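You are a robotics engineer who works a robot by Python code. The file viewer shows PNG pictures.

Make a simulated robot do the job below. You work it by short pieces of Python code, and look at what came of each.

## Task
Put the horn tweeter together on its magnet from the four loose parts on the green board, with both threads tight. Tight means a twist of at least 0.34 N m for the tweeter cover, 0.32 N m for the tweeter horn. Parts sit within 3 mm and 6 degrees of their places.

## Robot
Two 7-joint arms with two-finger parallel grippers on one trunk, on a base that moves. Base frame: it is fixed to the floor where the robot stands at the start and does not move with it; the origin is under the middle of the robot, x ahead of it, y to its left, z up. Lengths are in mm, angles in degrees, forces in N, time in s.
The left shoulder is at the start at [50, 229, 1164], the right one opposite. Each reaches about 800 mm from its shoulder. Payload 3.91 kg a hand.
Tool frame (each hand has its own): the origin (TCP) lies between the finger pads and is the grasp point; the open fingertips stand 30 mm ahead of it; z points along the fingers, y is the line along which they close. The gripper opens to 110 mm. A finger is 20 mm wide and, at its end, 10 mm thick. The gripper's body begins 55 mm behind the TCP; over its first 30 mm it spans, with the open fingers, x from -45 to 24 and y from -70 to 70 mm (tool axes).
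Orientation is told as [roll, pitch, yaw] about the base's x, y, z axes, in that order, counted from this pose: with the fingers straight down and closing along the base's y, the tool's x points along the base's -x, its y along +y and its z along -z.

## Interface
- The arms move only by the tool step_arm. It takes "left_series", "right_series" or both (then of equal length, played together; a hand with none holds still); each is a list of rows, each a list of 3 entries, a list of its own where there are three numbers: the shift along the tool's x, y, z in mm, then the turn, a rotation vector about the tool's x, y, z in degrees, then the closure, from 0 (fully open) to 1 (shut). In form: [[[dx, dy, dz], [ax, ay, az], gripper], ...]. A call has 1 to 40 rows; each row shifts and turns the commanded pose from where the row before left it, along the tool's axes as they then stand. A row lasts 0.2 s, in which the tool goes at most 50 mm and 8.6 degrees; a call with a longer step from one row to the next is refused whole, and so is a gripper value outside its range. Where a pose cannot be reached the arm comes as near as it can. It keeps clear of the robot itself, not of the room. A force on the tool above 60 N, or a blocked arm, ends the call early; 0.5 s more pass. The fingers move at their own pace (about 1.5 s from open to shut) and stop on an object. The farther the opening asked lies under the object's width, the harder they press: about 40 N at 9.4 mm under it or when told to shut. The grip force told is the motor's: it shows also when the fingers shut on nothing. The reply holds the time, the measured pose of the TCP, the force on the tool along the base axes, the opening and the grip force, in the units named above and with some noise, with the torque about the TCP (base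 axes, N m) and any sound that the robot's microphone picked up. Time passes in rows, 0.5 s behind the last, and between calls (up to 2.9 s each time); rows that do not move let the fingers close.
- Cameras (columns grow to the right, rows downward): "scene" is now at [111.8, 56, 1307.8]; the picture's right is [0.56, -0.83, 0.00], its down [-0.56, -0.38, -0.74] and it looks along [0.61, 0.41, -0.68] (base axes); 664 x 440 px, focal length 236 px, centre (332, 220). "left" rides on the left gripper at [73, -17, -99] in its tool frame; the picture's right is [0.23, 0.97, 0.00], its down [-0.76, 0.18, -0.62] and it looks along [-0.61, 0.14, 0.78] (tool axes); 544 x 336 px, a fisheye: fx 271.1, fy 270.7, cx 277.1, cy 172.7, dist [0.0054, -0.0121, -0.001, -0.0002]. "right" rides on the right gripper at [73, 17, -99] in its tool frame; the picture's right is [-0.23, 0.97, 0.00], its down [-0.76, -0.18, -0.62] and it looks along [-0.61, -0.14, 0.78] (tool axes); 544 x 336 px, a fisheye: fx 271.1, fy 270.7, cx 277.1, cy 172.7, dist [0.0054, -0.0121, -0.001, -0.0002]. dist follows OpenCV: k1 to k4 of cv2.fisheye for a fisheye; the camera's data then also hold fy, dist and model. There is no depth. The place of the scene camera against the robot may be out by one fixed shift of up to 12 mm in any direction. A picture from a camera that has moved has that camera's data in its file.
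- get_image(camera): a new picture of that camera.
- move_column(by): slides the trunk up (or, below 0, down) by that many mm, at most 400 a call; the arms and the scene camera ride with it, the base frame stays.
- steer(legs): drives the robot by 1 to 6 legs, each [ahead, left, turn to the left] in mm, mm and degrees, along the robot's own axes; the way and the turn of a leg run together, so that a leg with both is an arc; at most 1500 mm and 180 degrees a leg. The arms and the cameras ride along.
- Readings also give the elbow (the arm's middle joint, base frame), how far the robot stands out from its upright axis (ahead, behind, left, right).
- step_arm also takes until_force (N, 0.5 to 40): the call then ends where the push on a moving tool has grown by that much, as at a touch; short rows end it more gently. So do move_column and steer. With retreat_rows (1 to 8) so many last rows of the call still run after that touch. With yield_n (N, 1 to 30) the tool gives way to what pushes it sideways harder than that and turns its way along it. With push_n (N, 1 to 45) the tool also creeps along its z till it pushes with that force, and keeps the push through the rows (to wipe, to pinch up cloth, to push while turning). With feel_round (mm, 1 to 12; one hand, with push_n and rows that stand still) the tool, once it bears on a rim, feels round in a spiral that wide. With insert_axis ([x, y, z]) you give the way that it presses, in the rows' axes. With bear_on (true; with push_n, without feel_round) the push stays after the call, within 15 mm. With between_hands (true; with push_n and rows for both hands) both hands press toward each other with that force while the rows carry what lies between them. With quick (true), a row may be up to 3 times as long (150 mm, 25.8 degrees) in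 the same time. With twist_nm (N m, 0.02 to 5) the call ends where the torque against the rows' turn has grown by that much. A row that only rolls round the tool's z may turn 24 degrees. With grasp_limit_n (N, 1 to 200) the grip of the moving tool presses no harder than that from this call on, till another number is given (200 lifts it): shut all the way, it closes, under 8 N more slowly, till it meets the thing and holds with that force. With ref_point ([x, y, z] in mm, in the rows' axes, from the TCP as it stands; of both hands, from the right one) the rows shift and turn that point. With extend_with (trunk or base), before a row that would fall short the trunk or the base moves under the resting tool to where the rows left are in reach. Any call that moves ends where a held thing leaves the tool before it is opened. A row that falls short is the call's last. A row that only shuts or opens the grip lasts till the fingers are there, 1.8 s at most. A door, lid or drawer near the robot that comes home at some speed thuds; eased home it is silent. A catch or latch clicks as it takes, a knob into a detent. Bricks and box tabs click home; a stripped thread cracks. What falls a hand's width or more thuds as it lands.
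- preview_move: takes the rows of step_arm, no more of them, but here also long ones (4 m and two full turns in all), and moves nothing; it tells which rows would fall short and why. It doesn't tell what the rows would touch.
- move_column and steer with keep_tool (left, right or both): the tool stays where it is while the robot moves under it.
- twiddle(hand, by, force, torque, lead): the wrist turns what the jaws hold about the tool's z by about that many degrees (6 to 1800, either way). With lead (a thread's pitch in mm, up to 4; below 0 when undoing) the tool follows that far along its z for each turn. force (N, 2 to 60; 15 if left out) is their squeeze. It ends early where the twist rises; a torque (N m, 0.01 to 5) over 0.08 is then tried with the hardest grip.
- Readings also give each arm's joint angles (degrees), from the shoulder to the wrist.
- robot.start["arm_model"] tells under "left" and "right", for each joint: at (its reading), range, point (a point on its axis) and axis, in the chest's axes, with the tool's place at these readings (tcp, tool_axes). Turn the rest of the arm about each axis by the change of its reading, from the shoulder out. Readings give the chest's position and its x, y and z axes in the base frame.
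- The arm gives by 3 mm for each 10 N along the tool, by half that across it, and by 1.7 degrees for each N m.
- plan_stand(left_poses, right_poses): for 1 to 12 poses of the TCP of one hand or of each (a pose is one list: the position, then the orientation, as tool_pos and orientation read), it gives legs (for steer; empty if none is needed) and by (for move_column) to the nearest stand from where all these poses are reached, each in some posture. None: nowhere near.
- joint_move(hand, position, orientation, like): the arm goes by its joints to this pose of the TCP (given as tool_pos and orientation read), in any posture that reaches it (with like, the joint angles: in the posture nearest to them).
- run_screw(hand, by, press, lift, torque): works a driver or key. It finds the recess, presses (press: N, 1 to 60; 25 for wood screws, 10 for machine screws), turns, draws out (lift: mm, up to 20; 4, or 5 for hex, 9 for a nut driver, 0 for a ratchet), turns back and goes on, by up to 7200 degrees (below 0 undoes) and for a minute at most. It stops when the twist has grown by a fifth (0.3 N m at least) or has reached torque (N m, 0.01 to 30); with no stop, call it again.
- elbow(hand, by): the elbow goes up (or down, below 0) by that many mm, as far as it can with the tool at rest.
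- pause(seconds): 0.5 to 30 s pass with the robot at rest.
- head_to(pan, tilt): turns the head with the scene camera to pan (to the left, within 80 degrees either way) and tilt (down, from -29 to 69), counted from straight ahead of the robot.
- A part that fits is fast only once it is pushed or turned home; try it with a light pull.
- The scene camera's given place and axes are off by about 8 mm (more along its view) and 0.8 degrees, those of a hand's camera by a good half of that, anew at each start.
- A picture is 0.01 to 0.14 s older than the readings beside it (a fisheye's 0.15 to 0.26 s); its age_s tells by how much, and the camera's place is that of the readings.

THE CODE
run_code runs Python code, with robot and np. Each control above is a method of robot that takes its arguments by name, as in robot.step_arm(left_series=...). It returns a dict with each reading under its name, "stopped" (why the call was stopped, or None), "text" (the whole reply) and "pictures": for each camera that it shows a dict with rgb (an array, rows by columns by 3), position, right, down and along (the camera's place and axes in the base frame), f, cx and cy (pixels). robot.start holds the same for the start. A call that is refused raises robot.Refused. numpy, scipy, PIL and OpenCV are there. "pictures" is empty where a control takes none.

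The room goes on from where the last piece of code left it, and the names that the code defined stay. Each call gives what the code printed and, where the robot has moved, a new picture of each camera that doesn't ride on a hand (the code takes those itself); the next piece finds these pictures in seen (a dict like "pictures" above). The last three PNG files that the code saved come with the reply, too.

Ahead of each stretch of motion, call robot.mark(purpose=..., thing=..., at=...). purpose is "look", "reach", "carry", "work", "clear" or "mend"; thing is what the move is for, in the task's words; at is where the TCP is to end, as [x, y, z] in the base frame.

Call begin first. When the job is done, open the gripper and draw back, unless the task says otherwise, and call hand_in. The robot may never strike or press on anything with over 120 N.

Request:
begin()

```text
The code runs in /workdir/runs/start0.
t: 0.0
left_tool_pos: [295.8, 366.3, 1086.3]
left_orientation: [-0.1, 0.0, 0.0]
left_force: [-0.6, -0.3, 0.1]
left_ft_torque: [0.05, -0.03, -0.04]
left_grip_width: 109.8
left_grasp_force: 0.0
left_joint angles: [33.9, 83.5, -6.2, 127.9, 103.5, -115.2, 43.2]
left_elbow: [85.0, 536.1, 1145.2]
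right_tool_pos: [416.8, 2.4, 1041.3]
right_orientation: [-0.1, 0.0, -0.1]
right_force: [0.8, -1.1, 0.3]
right_ft_torque: [0.03, -0.04, 0.0]
right_grip_width: 110.2
right_grasp_force: 0.1
right_joint angles: [84.2, 12.6, -71.3, 95.9, -94.1, 107.9, -98.2]
right_elbow: [356.7, -276.2, 1138.2]
trunk travel left (down, up): [-384.0, 119.0]
robot x, y, heading: [-0.6, -1.6, 0.0]
stands out: [462.0, 295.0, 603.0, 338.0]
chest position: [-0.9, 0.1, 1163.4]
chest axes: [[1.0, 0.0, 0.0], [0.0, 1.0, 0.0], [0.0, 0.0, 1.0]]
head pan, tilt: [34.2, 42.6]
at 0 s; pictures: scene
```

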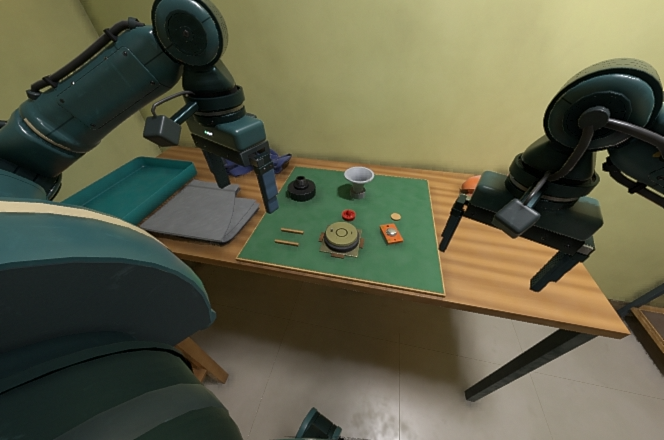

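```python
from PIL import Image
import cv2, json
print({k:(v if k not in('pictures','arm_model','text') else '...') for k,v in robot.start.items()})
print(robot.start['arm_model'])
def save(p,name,crop=None,s=2):
    im=Image.fromarray(np.asarray(p['rgb']).astype(np.uint8))
    if crop: im=im.crop(crop)
    im=im.resize((int(im.width*s),int(im.height*s)),Image.BICUBIC)
    im.save(name)
P={}
for c in ['scene','left','right']:
    r=robot.get_image(camera=c)
    P[c]=r['pictures'][c]
    print({k:v for k,v in P[c].items() if k!='rgb'})
save(P['scene'],'s.png',(230,140,470,310),5)
save(P['left'],'l.png');save(P['right'],'r.png')
```

```text
{'stopped': None, 'text': '...', 't': 0.0, 'left_tool_pos': [295.8, 366.3, 1086.3], 'left_orientation': [-0.1, 0.0, 0.0], 'left_force': [-0.6, -0.3, 0.1], 'left_ft_torque': [0.05, -0.03, -0.04], 'left_grip_width': 109.8, 'left_grasp_force': 0.0, 'left_joint angles': [33.9, 83.5, -6.2, 127.9, 103.5, -115.2, 43.2], 'left_elbow': [85.0, 536.1, 1145.2], 'right_tool_pos': [416.8, 2.4, 1041.3], 'right_orientation': [-0.1, 0.0, -0.1], 'right_force': [0.8, -1.1, 0.3], 'right_ft_torque': [0.03, -0.04, 0.0], 'right_grip_width': 110.2, 'right_grasp_force': 0.1, 'right_joint angles': [84.2, 12.6, -71.3, 95.9, -94.1, 107.9, -98.2], 'right_elbow': [356.7, -276.2, 1138.2], 'trunk travel left (down, up)': [-384.0, 119.0], 'robot x, y, heading': [-0.6, -1.6, 0.0], 'stands out': [462.0, 295.0, 603.0, 338.0], 'chest position': [-0.9, 0.1, 1163.4], 'chest axes': [[1.0, 0.0, 0.0], [0.0, 1.0, 0.0], [0.0, 0.0, 1.0]], 'head pan, tilt': [34.2, 42.6], 'pictures': '...', 'arm_model': '...'}
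{'left': {'at': [33.87, 83.49, -6.17, 127.9, 103.5, -115.17, 43.22], 'range': [[-66.0, 170.0], [-23.0, 147.0], [-147.0, 147.0], [2.0, 144.0], [-164.0, 164.0], [-115.0, 115.0], [-172.0, 172.0]], 'point': [[50.0, 164.6, 0.0], [50.0, 229.0, 0.0], [55.9, 321.4, -8.8], [87.3, 536.8, -19.9], [162.5, 492.8, 25.1], [297.0, 366.3, 111.8], [297.0, 366.3, 56.8]], 'axis': [[0.0, -1.0, 0.0], [0.8303, 0.0, 0.5573], [-0.0632, -0.9935, 0.0942], [0.4612, -0.1128, -0.8801], [-0.6595, 0.62, -0.425], [-0.6848, -0.7287, -0.0003], [0.0, -0.0004, 1.0]], 'slides': [False, False, False, False, False, False, False], 'tcp': [297.0, 366.4, -78.2], 'tool_axes': [[-1.0, 0.0001, 0.0], [0.0001, 1.0, 0.0004], [0.0, 0.0004, -1.0]]}, 'right': {'at': [84.18, 12.56, -71.29, 95.89, -94.08, 107.86, -98.24], 'range': [[-66.0, 170.0], [-23.0, 147.0], [-147.0, 147.0], [2.0, 144.0], [-164.0, 164.0], [-115.0, 115.0], [-172.0, 172.0]], 'point': [[50.0, -164.6, 0.0], [50.0, -229.0, 0.0], [140.3, -249.2, -9.2], [355.8, -277.9, -24.7], [388.7, -189.9, 3.4], [416.5, 2.2, 66.0], [416.5, 2.2, 11.0]], 'axis': [[0.0, -1.0, 0.0], [-0.1013, 0.0, -0.9949], [0.971, -0.2174, -0.0989], [0.0266, -0.3131, 0.9494], [0.1365, 0.9419, 0.3068], [-0.9897, 0.1433, 0.0001], [-0.0001, 0.0001, -1.0]], 'slides': [False, False, False, False, False, False, False], 'tcp': [416.5, 2.3, -124.0], 'tool_axes': [[-1.0, 0.0001, 0.0001], [0.0001, 1.0, 0.0001], [-0.0001, 0.0001, -1.0]]}}
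{'position': array([ 111.8,   56. , 1307.8]), 'right': array([ 0.5616, -0.8274,  0.    ]), 'down': array([-0.5605, -0.3804, -0.7356]), 'along': array([ 0.6087,  0.4131, -0.6774]), 'f': 235.8, 'cx': 332.0, 'cy': 220.0, 'age_s': 0.033}
{'position': array([ 222.2,  349.5, 1186.8]), 'right': array([-2.271e-01,  9.739e-01, -2.000e-04]), 'down': array([0.7614, 0.1778, 0.6234]), 'along': array([ 0.6071,  0.1414, -0.7819]), 'f': 271.1, 'cx': 277.1, 'cy': 172.7, 'fy': 270.7, 'dist': array([ 0.0054, -0.0121, -0.001 , -0.0002]), 'model': 'fisheye', 'age_s': 0.212}
{'position': array([ 343.8,   18. , 1139.9]), 'right': array([ 2.275e-01,  9.738e-01, -4.000e-04]), 'down': array([ 0.7618, -0.1778,  0.6229]), 'along': array([ 0.6065, -0.142 , -0.7823]), 'f': 271.1, 'cx': 277.1, 'cy': 172.7, 'fy': 270.7, 'dist': array([ 0.0054, -0.0121, -0.001 , -0.0002]), 'model': 'fisheye', 'age_s': 0.192}
at 0 s; pictures: s.png, l.png, r.png
```

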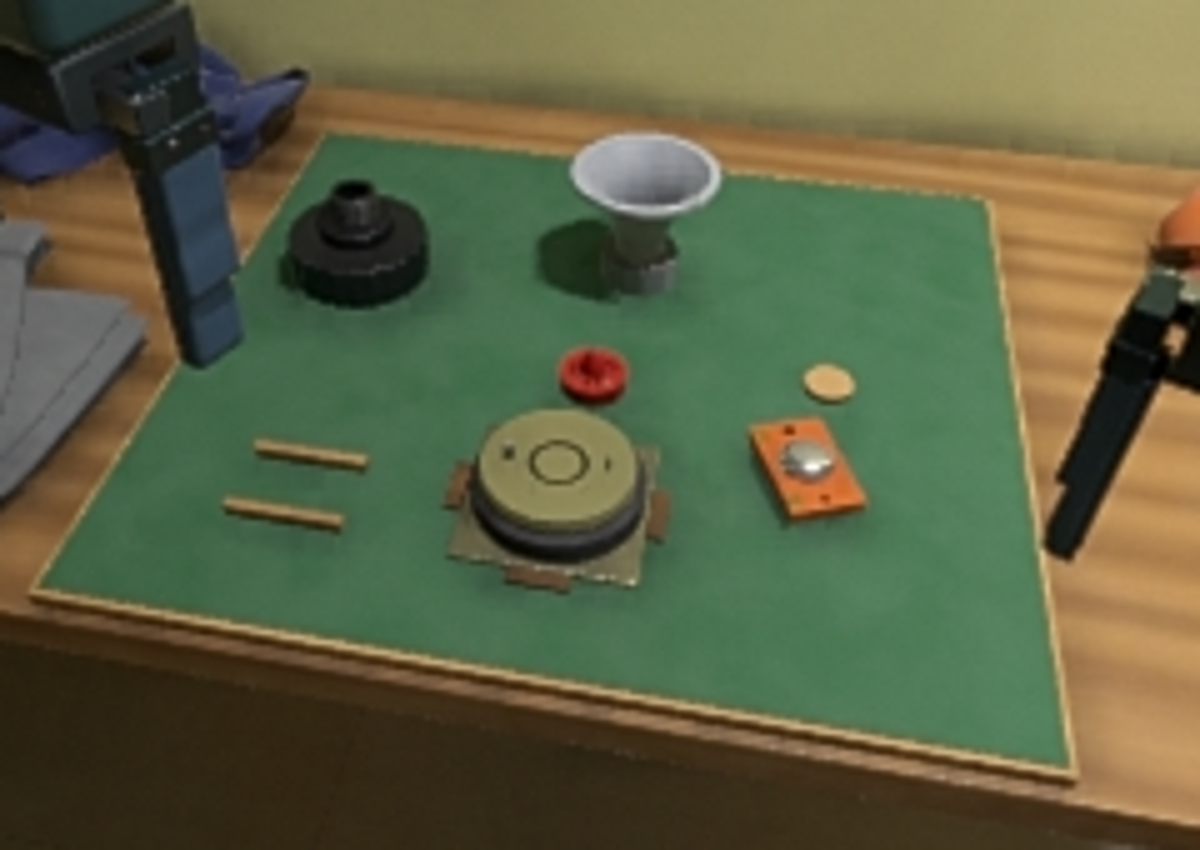

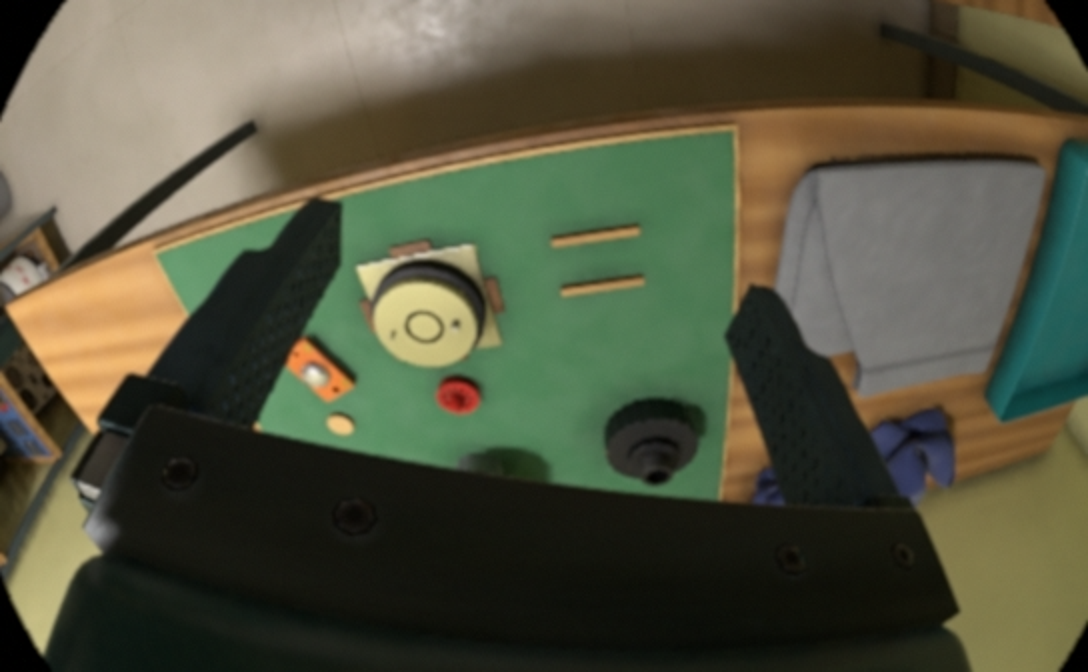

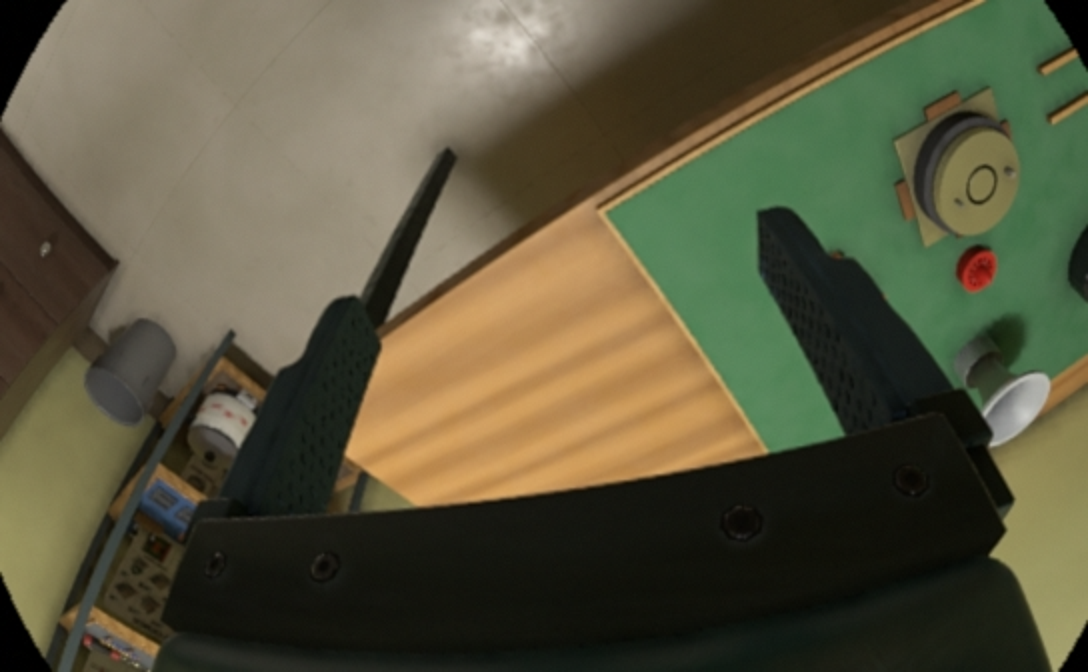

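```python
def ray(p,u,v):
    if p.get('model')=='fisheye':
        K=np.array([[p['f'],0,p['cx']],[0,p['fy'],p['cy']],[0,0,1]])
        x,y=cv2.fisheye.undistortPoints(np.array([[[u,v]]],float),K,np.array(p['dist'],float))[0,0]
    else:
        x=(u-p['cx'])/p['f'];y=(v-p['cy'])/p['f']
    d=x*np.array(p['right'])+y*np.array(p['down'])+np.array(p['along'])
    return np.array(p['position'],float),d/np.linalg.norm(d)
def proj(p,X):
    X=np.atleast_2d(np.array(X,float))-np.array(p['position'])
    c=np.stack([X@p['right'],X@p['down'],X@p['along']],1)
    if p.get('model')=='fisheye':
        r=np.hypot(c[:,0],c[:,1]);th=np.arctan2(r,c[:,2]);k=p['dist']
        td=th*(1+k[0]*th**2+k[1]*th**4+k[2]*th**6+k[3]*th**8)
        s=td/np.maximum(r,1e-9)
        return np.stack([p['cx']+p['f']*c[:,0]*s,p['cy']+p['fy']*c[:,1]*s],1)
    return np.stack([p['cx']+p['f']*c[:,0]/c[:,2],p['cy']+p['f']*c[:,1]/c[:,2]],1)
def tri(obs):
    A=np.zeros((3,3));b=np.zeros(3);R=[]
    for p,u,v in obs:
        o,d=ray(p,u,v);M=np.eye(3)-np.outer(d,d);A+=M;b+=M@o;R.append((o,M))
    X=np.linalg.solve(A,b)
    return X.round(1),[round(float(np.linalg.norm(M@(X-o))),1) for o,M in R]
def onz(p,u,v,z):
    o,d=ray(p,u,v);return (o+d*(z-o[2])/d[2]).round(1)
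def avg(cam,n=6):
    ps=[robot.get_image(camera=cam)['pictures'][cam] for i in range(n)]
    p=dict(ps[-1]);p['rgb']=np.mean([np.asarray(q['rgb'],float) for q in ps],0)
    for k in ['position','right','down','along']: p[k]=np.mean([q[k] for q in ps],0)
    return p
P0={c:avg(c) for c in ['scene','left','right']}
save(P0['scene'],'s.png',(310,160,410,265),10)
save(P0['left'],'l.png',(130,105,270,235),8)
save(P0['right'],'r.png',(430,30,544,230),6)
print(robot.pause.__doc__)
```

```text
None
at 0 s; pictures: s.png, l.png, r.png
```

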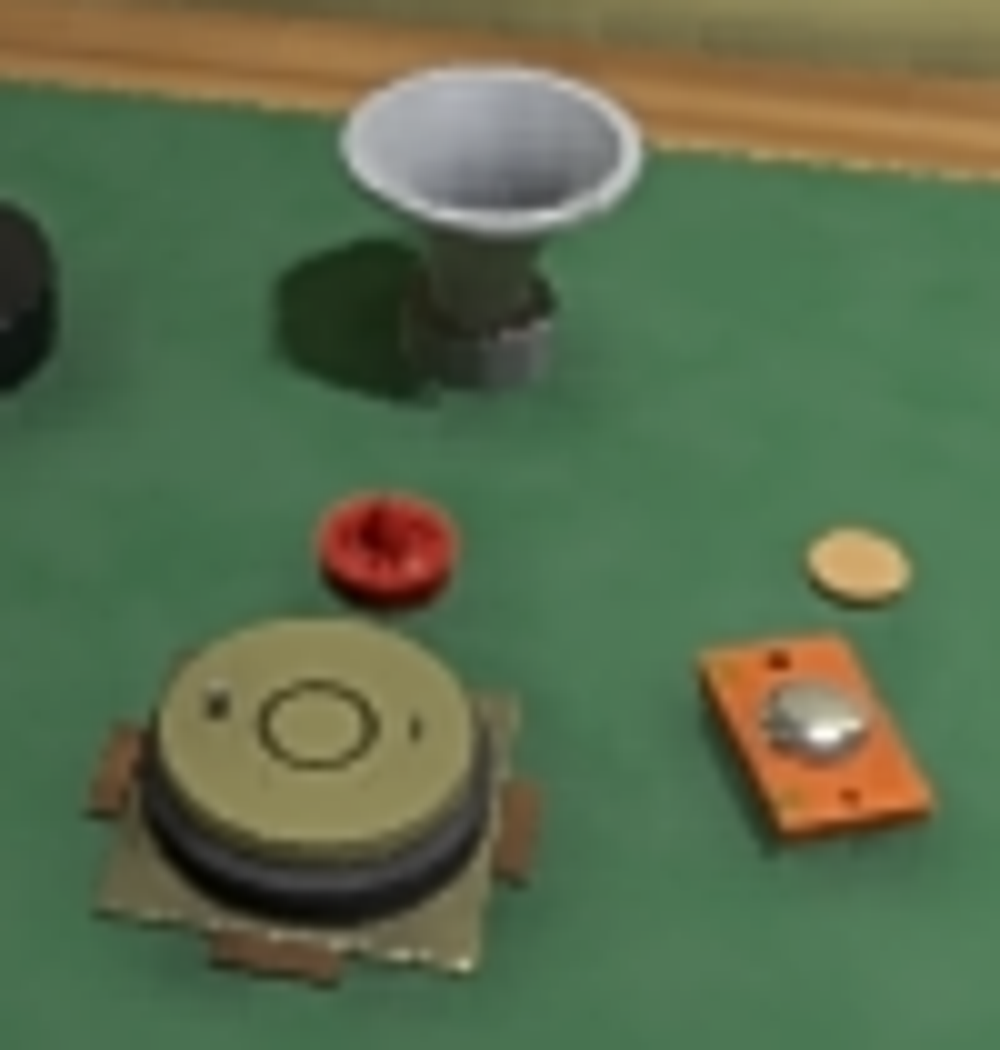

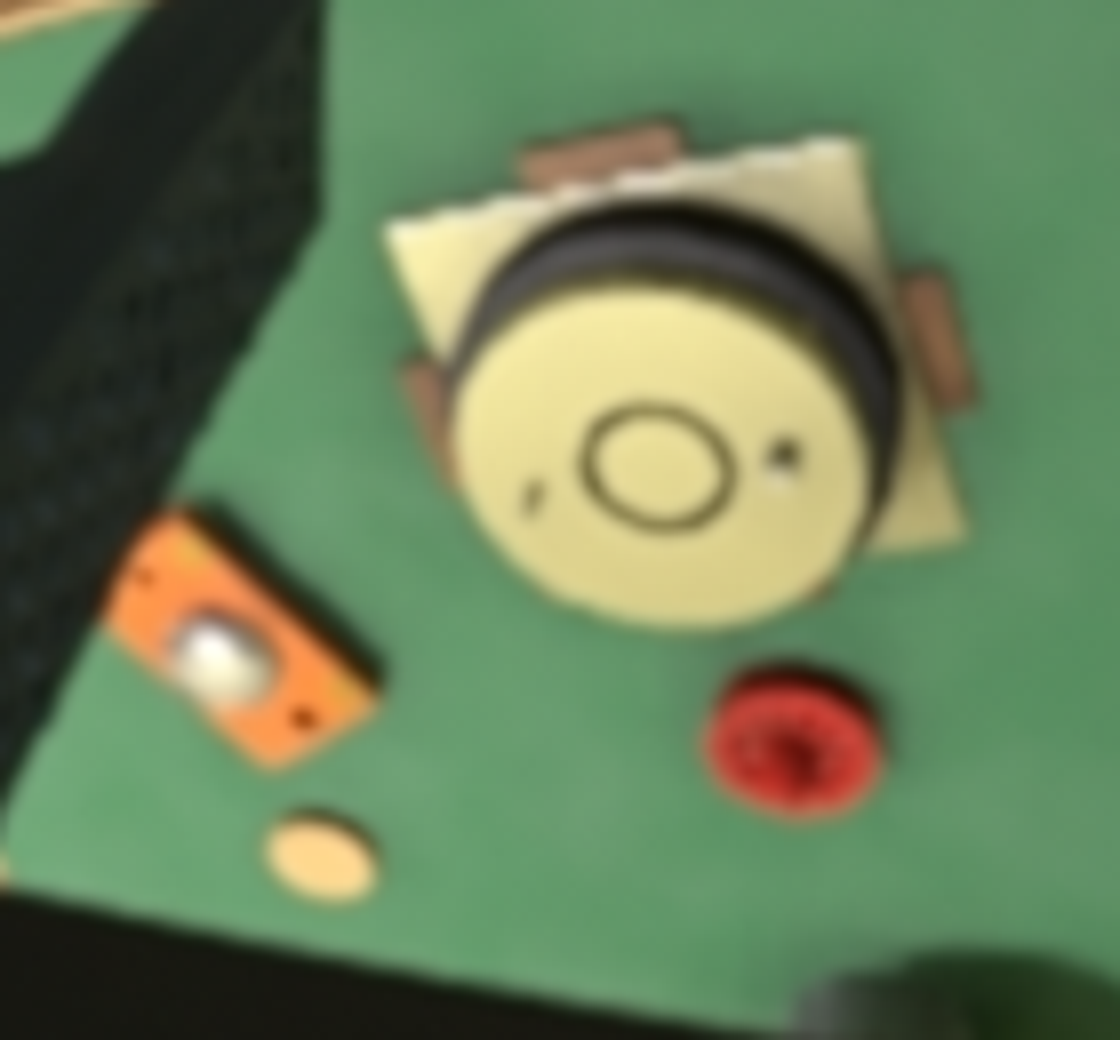

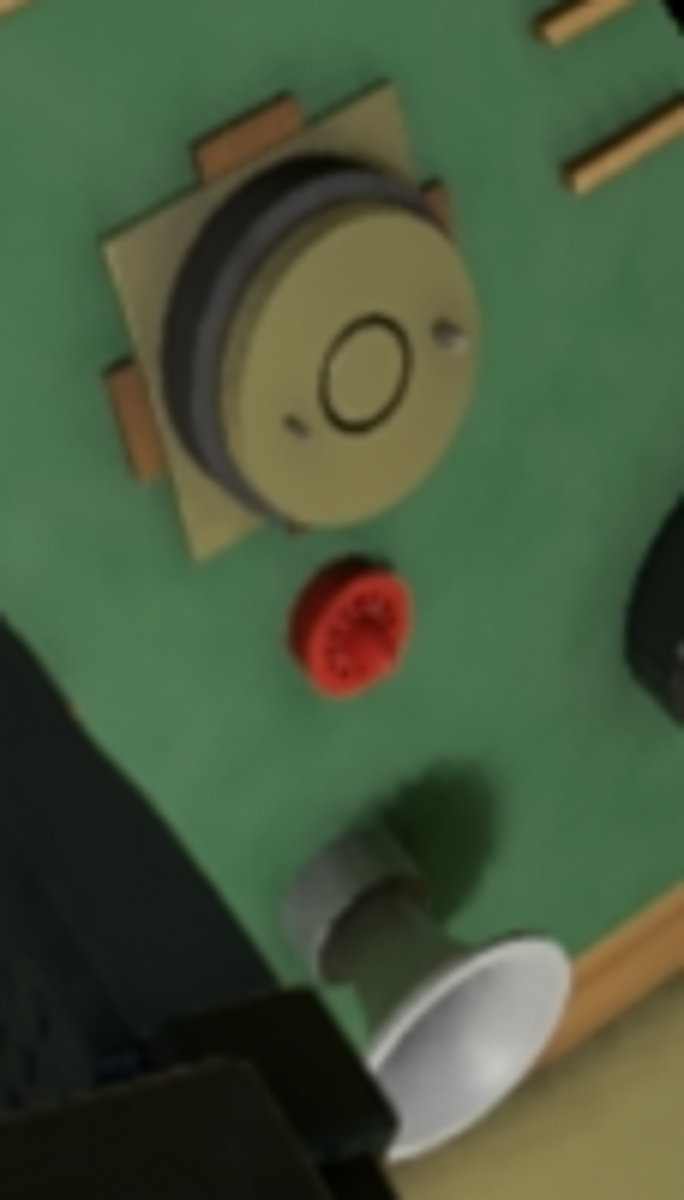

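```python
S,L,Rr=P0['scene'],P0['left'],P0['right']
s=lambda x,y:(S,310+x/10,160+y/10)
l=lambda x,y:(L,130+x/8,105+y/8)
r_=lambda x,y:(Rr,430+x/6,30+y/6)
F={'magc':[s(318,725),l(658,467),r_(366,373)],
'thick pin base':[s(216,710),l(786,450),r_(442,330)],
'thin pin base':[s(414,736),l(536,485),r_(290,422)],
'corner near-right':[s(472,970),l(385,228),r_(103,244)],
'corner near-left':[s(95,908),l(862,138),r_(390,82)],
'corner far-right':[s(520,695),r_(198,562)],
'plug':[s(387,543),l(794,748),r_(358,632)],
'big hole':[s(778,660),l(303,718)],
'small hole':[s(851,796),l(145,578)],
'disc':[s(858,563),l(322,860)],
'horn top':[s(492,146),r_(468,1045)],
'dia c1':[s(697,658),l(383,703)],'dia c2':[s(838,634),l(272,773)],'dia c3':[s(782,826),l(172,510)],
'cover top':[(S,230+353/5,140+190/5),(L,657/2,476/2)],
'board nl':[(S,230+32/5,140+594/5),(L,736/2,127/2)],
'board nr':[(S,230+1074/5,140+776/5),(L,157/2,250/2),(Rr,600/2,209/2)],
}
for k,o in F.items():
    print(k,tri(o), [tri([o[i],o[j]])[0] for i,j in [(0,1),(0,2),(1,2)]] if len(o)==3 else '')
```

```text
magc (array([508.1, 300.6, 830.6]), [7.6, 4.6, 3.9]) [array([521. , 301.6, 815.1]), array([494.7, 284. , 852.9]), array([505.6, 304.3, 830.5])]
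thick pin base (array([497. , 327.2, 831.2]), [6.9, 4.4, 3.5]) [array([509. , 329.1, 816.2]), array([486.3, 311.5, 850.4]), array([494.8, 330.5, 831.2])]
thin pin base (array([518.7, 275.1, 831.4]), [7.2, 4.6, 3.8]) [array([530.3, 275. , 817.8]), array([504.9, 260. , 853.9]), array([516.2, 278.5, 831.2])]
corner near-right (array([479.9, 231.6, 801. ]), [7.0, 3.9, 4.3]) [array([489.6, 229.8, 786.8]), array([468.5, 219.5, 824. ]), array([477.7, 235.3, 801.9])]
corner near-left (array([440.8, 330.4, 797.9]), [7.4, 4.9, 3.5]) [array([450.3, 332.4, 782.1]), array([433.6, 315.2, 817.6]), array([438.5, 334.1, 797.5])]
corner far-right (array([552. , 251.8, 834.9]), [0.3, 0.3]) 
plug (array([606.2, 337.6, 808. ]), [9.1, 5.3, 4.6]) [array([626.9, 340.8, 788.2]), array([582.5, 314.6, 837.3]), array([602.9, 341.5, 807.6])]
big hole (array([643.8, 208.6, 793.4]), [3.8, 3.8]) 
small hole (array([602.3, 166.8, 794.6]), [3.2, 3.2]) 
disc (array([710.6, 208.4, 784.6]), [3.8, 3.8]) 
horn top (array([682.4, 342.6, 911.2]), [4.5, 4.5]) 
dia c1 (array([633.8, 230.9, 790.9]), [3.2, 3.2]) 
dia c2 (array([667.5, 198.2, 792.5]), [2.9, 2.9]) 
dia c3 (array([575.3, 177.6, 798.5]), [4.1, 4.1]) 
cover top (array([653.6, 563.9, 834. ]), [5.1, 5.1]) 
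board nl (array([297.1, 508.7, 782.9]), [4.9, 4.9]) 
board nr (array([504.4,   6.2, 790. ]), [9.5, 2.8, 7.5]) [array([515.2,  -4.2, 776.2]), array([485. ,   7.4, 824.3]), array([499.8,  13.3, 794.7])]
at 0 s; pictures: none, as the robot has not moved
```

```python
for i in range(4):
    r=robot.get_image(camera='right')
    print({k:v for k,v in r.items() if k in('t','right_tool_pos','right_orientation','left_tool_pos')}, r['pictures']['right']['position'], r['pictures']['right']['along'])
print(r.keys()); print(r['text'])
print('base bit',onz(S,318,410,150),onz(S,318,410,300))
for n,(u,v) in dict(tableR=(628,335),tableFarL=(160,148),legfoot=(470,398),boardFR=(428,180),boardFL=(295,167)).items():
    print(n,onz(S,u,v,780 if n!='legfoot' else 0))
print('horn base',onz(S,358,196,780),'cover base',onz(L,652/2,432/2,795))
print(robot.plan_stand(left_poses=[[640,560,840,0,0,22],[506,304,860,0,0,22]],right_poses=[[620,190,825,0,0,-45],[506,304,860,0,0,22],[603,341,830,0,0,22],[705,372,900,0,0,22],[506,304,1000,0,0,22]]))
print(robot.plan_stand(left_poses=[[640,560,840,0,0,22],[620,190,825,0,0,-45],[506,304,860,0,0,22],[603,341,830,0,0,22],[705,372,900,0,0,22],[506,304,1000,0,0,22]]))
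save(P0['scene'],'s.png',None,2)
```

```text
{} [ 343.8   18.  1139.9] [ 0.6065 -0.142  -0.7823]
{} [ 343.8   18.  1139.9] [ 0.6065 -0.142  -0.7823]
{} [ 343.8   18.  1139.9] [ 0.6065 -0.142  -0.7823]
{} [ 343.8   18.  1139.9] [ 0.6065 -0.142  -0.7823]
dict_keys(['stopped', 'text', 'taken', 'pictures'])
taken
base bit [224.6 197.9 150. ] [210.  179.6 300. ]
tableR [ 641.7 -357.1  780. ]
tableFarL [ 543.3 1376.4  780. ]
legfoot [ 657.4 -324.1    0. ]
boardFR [1002.3  190.5  780. ]
boardFL [778.2 703.7 780. ]
horn base [749.2 371.9 780. ] cover base [619.3 550.8 795. ]
{'stopped': None, 'text': 'legs: [[225.0, 225.0, 0.0], [0.0, 0.0, 15.0]]\nby: -200.0', 'legs': [[225.0, 225.0, 0.0], [0.0, 0.0, 15.0]], 'by': -200.0, 'pictures': {}}
{'stopped': None, 'text': 'legs: [[150.0, 75.0, 0.0], [0.0, 0.0, -15.0]]\nby: 0.0', 'legs': [[150.0, 75.0, 0.0], [0.0, 0.0, -15.0]], 'by': 0.0, 'pictures': {}}
at 0 s; pictures: scene, s.png
```

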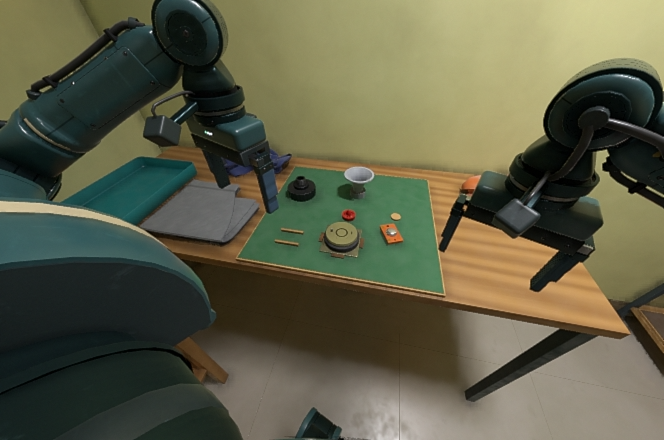

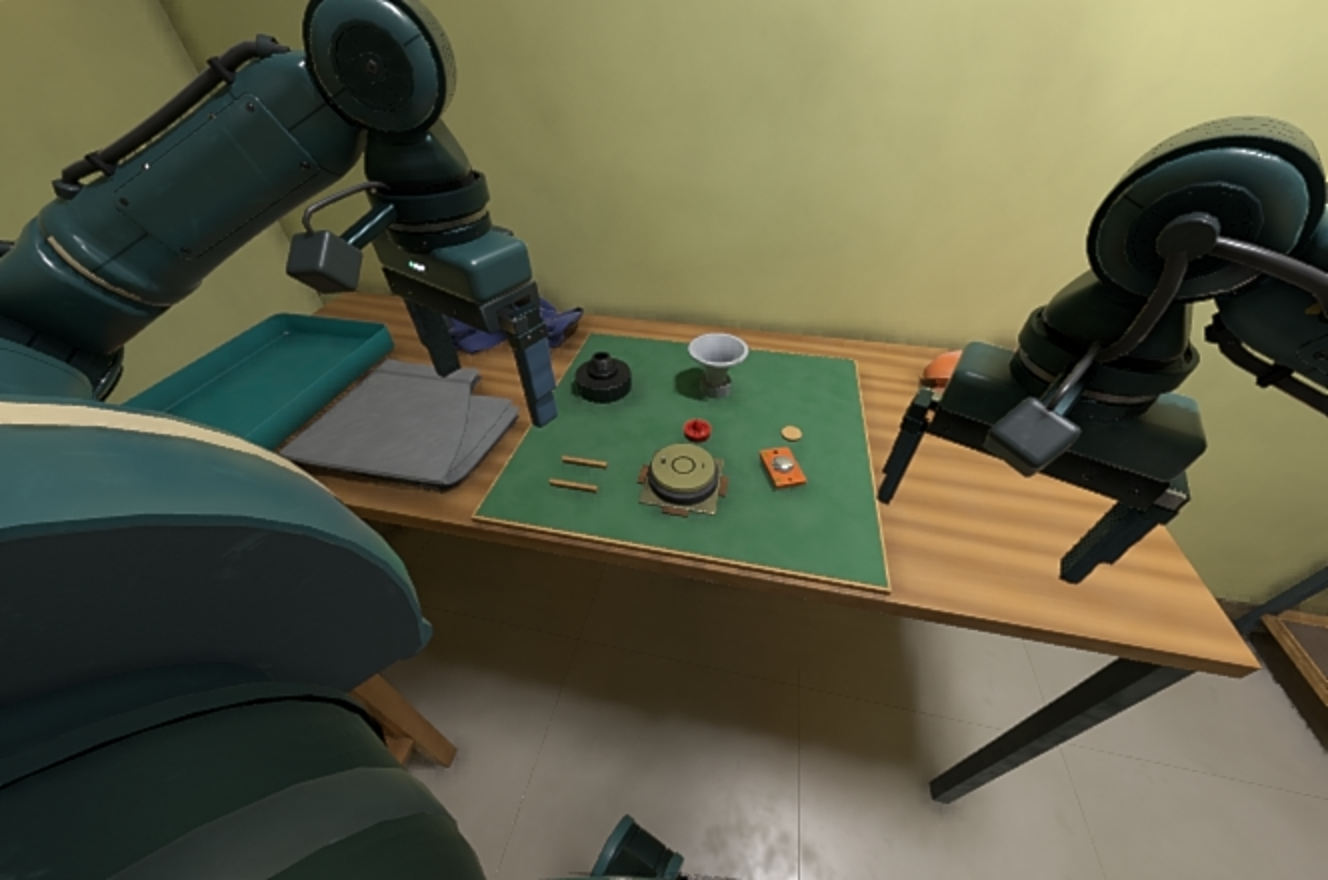

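```python
robot.mark(purpose='reach',thing='the four loose parts on the green board',at=[570,329,1041])
r=robot.steer(legs=[[215,130,22.4]]);print(r['text'])
r=robot.head_to(pan=0,tilt=52);print(r['text'])
last=r
P1={c:avg(c) for c in ['scene','left','right']}
save(P1['left'],'l.png');save(P1['right'],'r.png')
for c in P1: print({k:v for k,v in P1[c].items() if k!='rgb'})
```

```text
t: 1.9
left_tool_pos: [321.9, 619.1, 1086.5]
left_orientation: [0.0, 0.1, 22.1]
left_force: [0.5, 0.0, 0.0]
left_ft_torque: [0.01, -0.02, 0.0]
left_grip_width: 109.8
left_grasp_force: 0.1
left_joint angles: [33.9, 83.5, -6.2, 127.9, 103.5, -115.2, 43.2]
left_elbow: [63.7, 699.9, 1145.4]
right_tool_pos: [568.4, 327.0, 1040.7]
right_orientation: [0.1, 0.0, 22.1]
right_force: [0.4, -0.7, 0.0]
right_ft_torque: [0.03, -0.02, 0.02]
right_grip_width: 110.2
right_grasp_force: 0.0
right_joint angles: [84.2, 12.5, -71.3, 95.9, -94.1, 107.9, -98.2]
right_elbow: [619.0, 43.8, 1141.0]
trunk travel left (down, up): [-384.0, 119.0]
robot x, y, heading: [185.4, 166.8, 22.0]
stands out: [461.0, 295.0, 603.0, 338.0]
chest position: [183.1, 167.1, 1164.2]
chest axes: [[0.9267, 0.3758, 0.0006], [-0.3758, 0.9267, 0.0006], [-0.0003, -0.0008, 1.0]]
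head pan, tilt: [34.2, 42.6]
t: 3.3
left_tool_pos: [322.1, 619.7, 1087.0]
left_orientation: [0.0, 0.1, 22.1]
left_force: [-0.1, -0.3, -0.5]
left_ft_torque: [-0.03, 0.02, 0.02]
left_grip_width: 109.8
left_grasp_force: 0.0
left_joint angles: [33.9, 83.5, -6.2, 127.9, 103.5, -115.2, 43.2]
left_elbow: [64.7, 699.5, 1145.3]
right_tool_pos: [570.0, 326.9, 1040.1]
right_orientation: [0.1, 0.0, 22.1]
right_force: [-0.4, 0.8, 0.2]
right_ft_torque: [0.0, 0.0, 0.0]
right_grip_width: 110.2
right_grasp_force: 0.1
right_joint angles: [84.2, 12.6, -71.3, 95.9, -94.1, 107.9, -98.2]
right_elbow: [615.2, 44.3, 1138.5]
trunk travel left (down, up): [-384.0, 119.0]
robot x, y, heading: [185.9, 167.3, 22.0]
stands out: [462.0, 295.0, 603.0, 338.0]
chest position: [184.9, 168.7, 1164.0]
chest axes: [[0.9265, 0.3762, 0.0], [-0.3762, 0.9265, 0.0], [0.0, 0.0, 1.0]]
head pan, tilt: [0.1, 52.0]
{'position': array([ 293.8,  214.1, 1292.4]), 'right': array([ 0.3779, -0.9258,  0.    ]), 'down': array([-0.7295, -0.2978, -0.6158]), 'along': array([ 0.5701,  0.2327, -0.7879]), 'f': 235.8, 'cx': 332.0, 'cy': 220.0, 'age_s': 0.037}
{'position': array([ 259.1,  577.5, 1185.2]), 'right': array([-5.777e-01,  8.163e-01,  4.000e-04]), 'down': array([0.6386, 0.4516, 0.6231]), 'along': array([ 0.5085,  0.3603, -0.7821]), 'f': 271.1, 'cx': 277.1, 'cy': 172.7, 'fy': 270.7, 'dist': array([ 0.0054, -0.0121, -0.001 , -0.0002]), 'model': 'fisheye', 'age_s': 0.216}
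{'position': array([ 494.7,  316.3, 1140.4]), 'right': array([-1.567e-01,  9.876e-01, -8.000e-04]), 'down': array([0.772 , 0.123 , 0.6236]), 'along': array([ 0.616 ,  0.0971, -0.7817]), 'f': 271.1, 'cx': 277.1, 'cy': 172.7, 'fy': 270.7, 'dist': array([ 0.0054, -0.0121, -0.001 , -0.0002]), 'model': 'fisheye', 'age_s': 0.196}
at 3 s; pictures: scene, l.png, r.png
```

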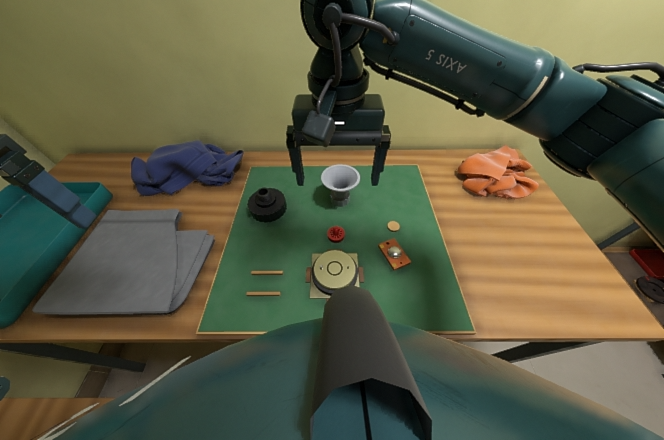

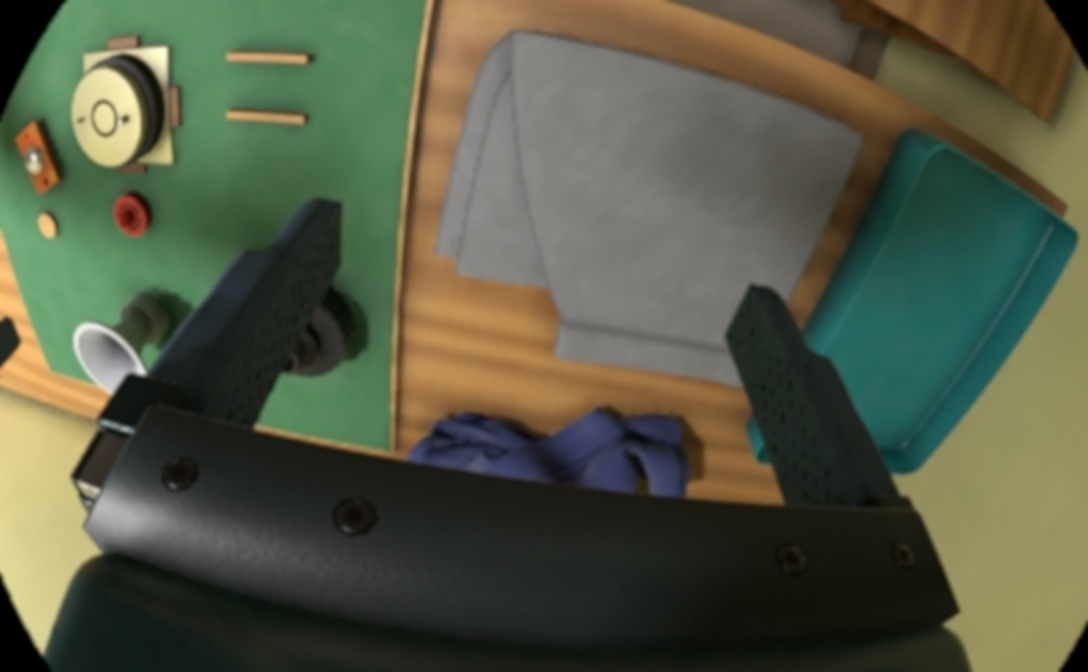

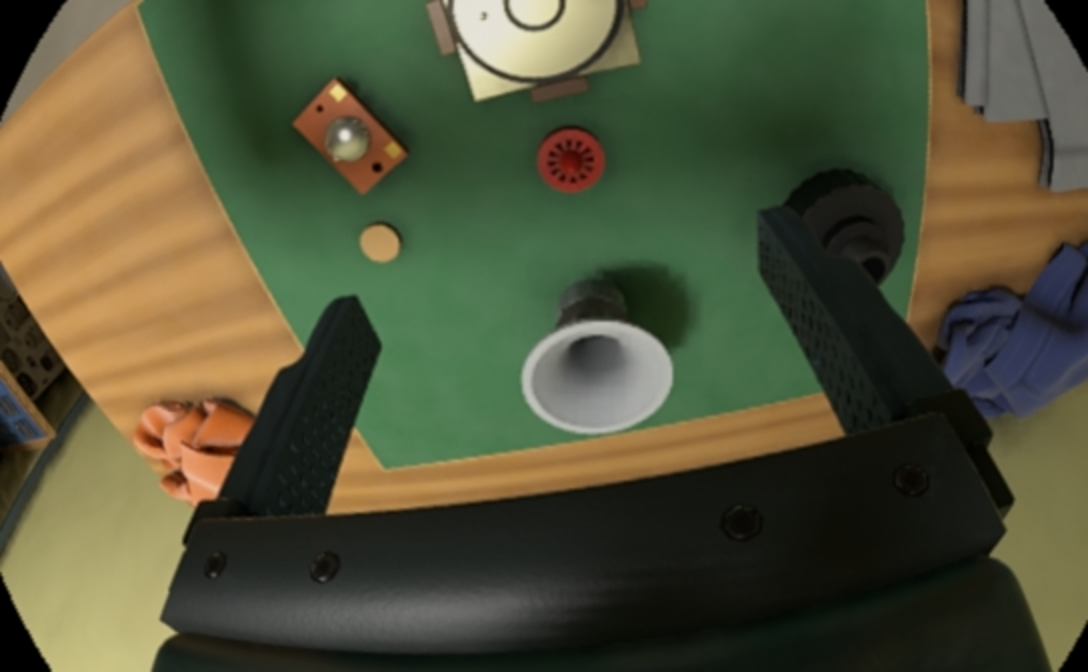

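```python
save(P1['right'],'a.png',(135,25,225,140),9)
save(P1['right'],'b.png',(205,0,330,110),9)
save(P1['right'],'c.png',(250,75,470,225),5)
```

```text
at 3 s; pictures: a.png, b.png, c.png
```

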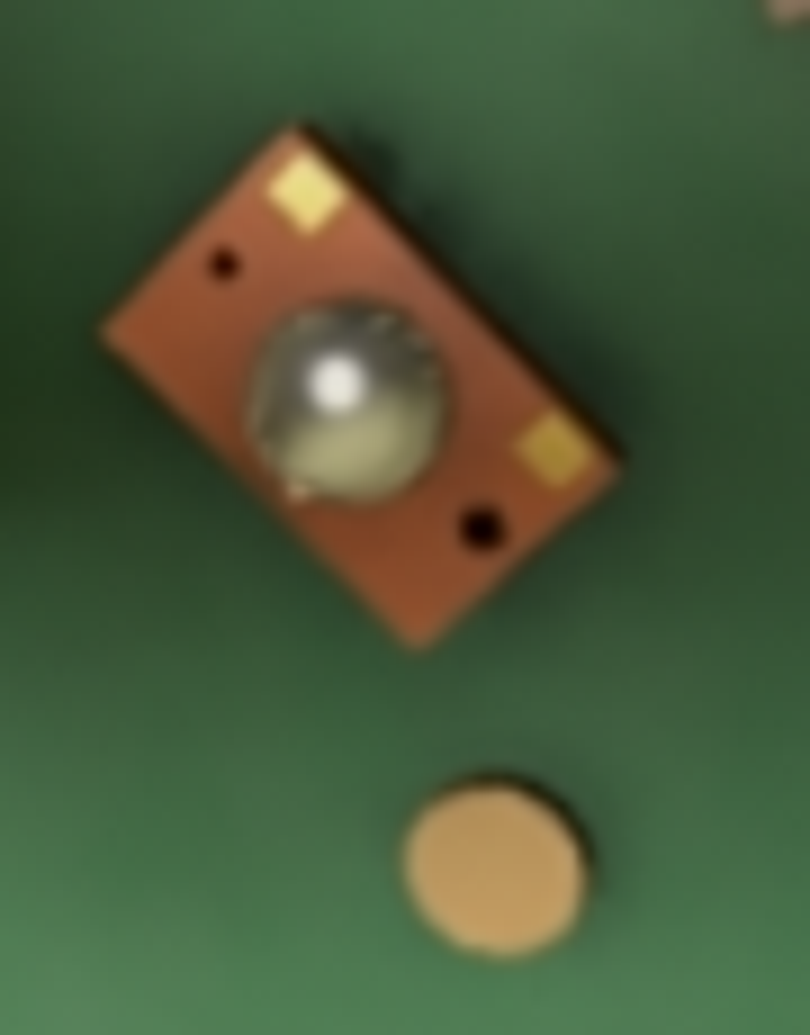

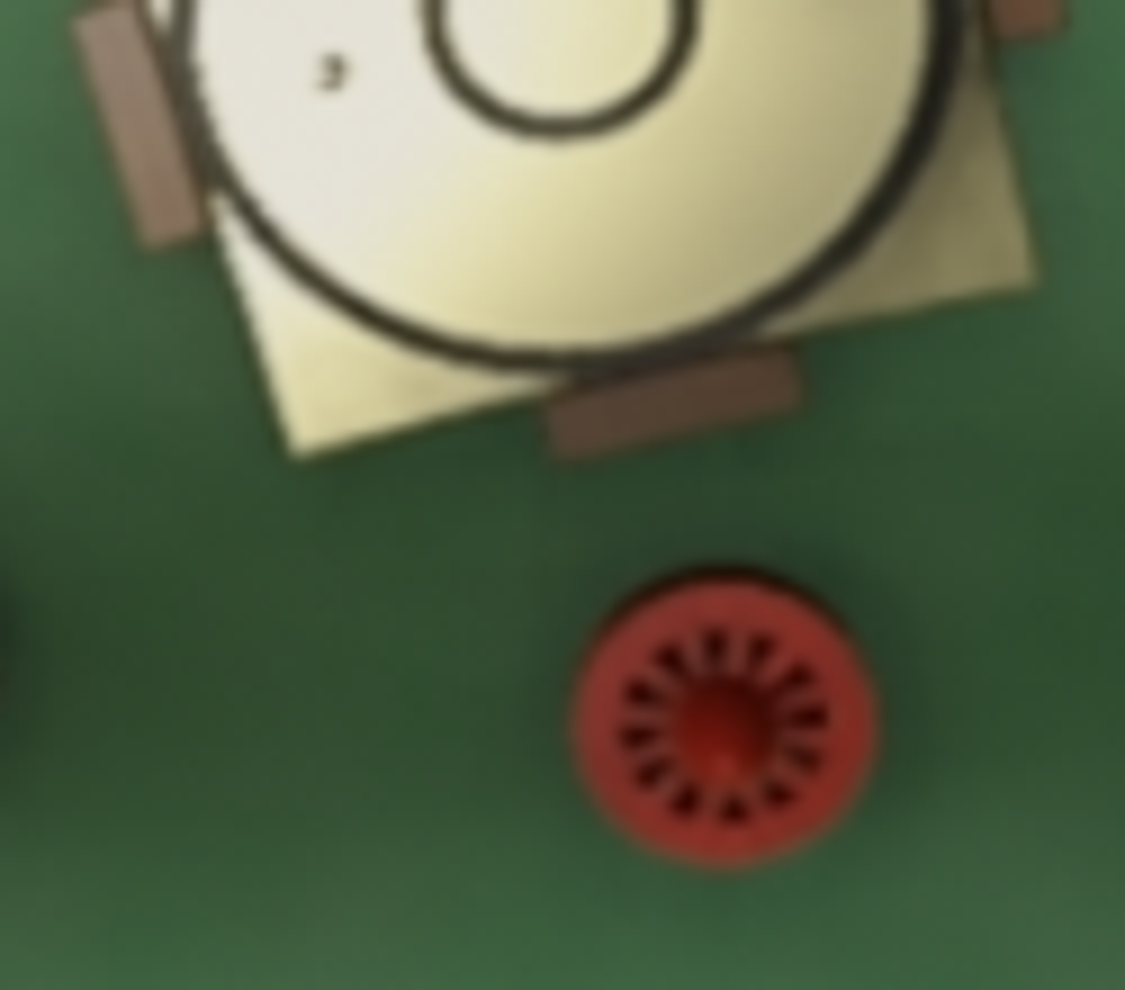

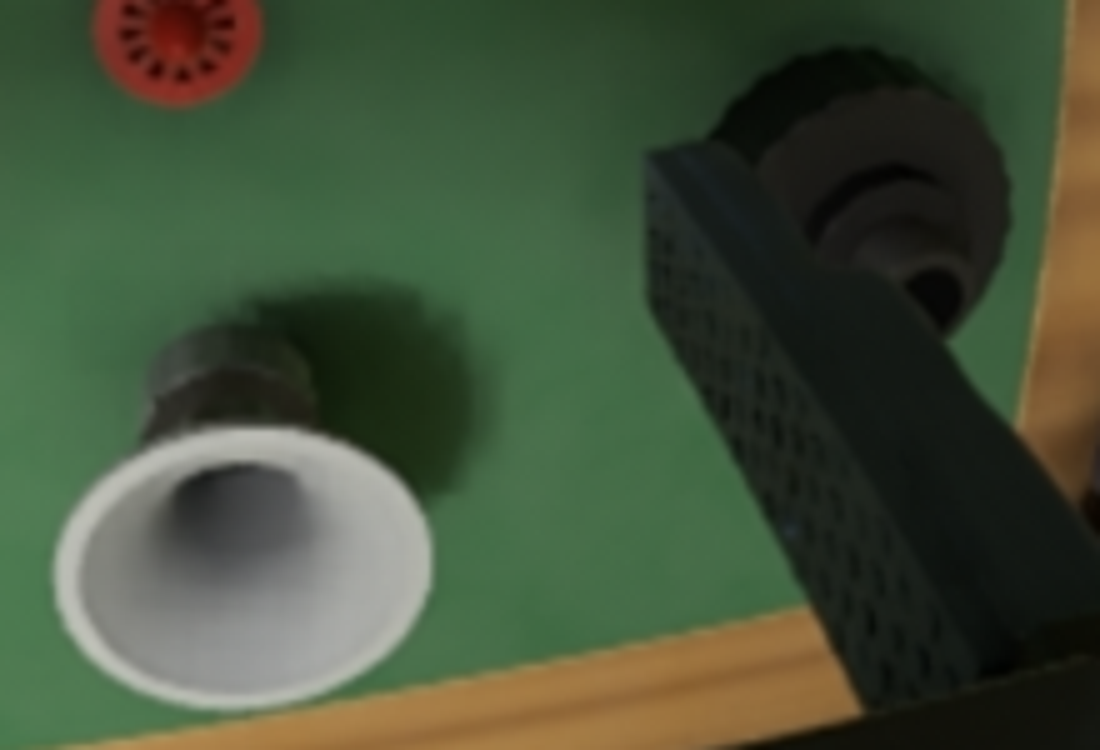

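```python
save(P1['scene'],'a.png',(240,155,420,305),7)
save(P1['left'],'b.png',(0,10,165,200),6)
save(P0['left'],'c.png',(265,100,365,250),7)
```

```text
at 3 s; pictures: a.png, b.png, c.png
```

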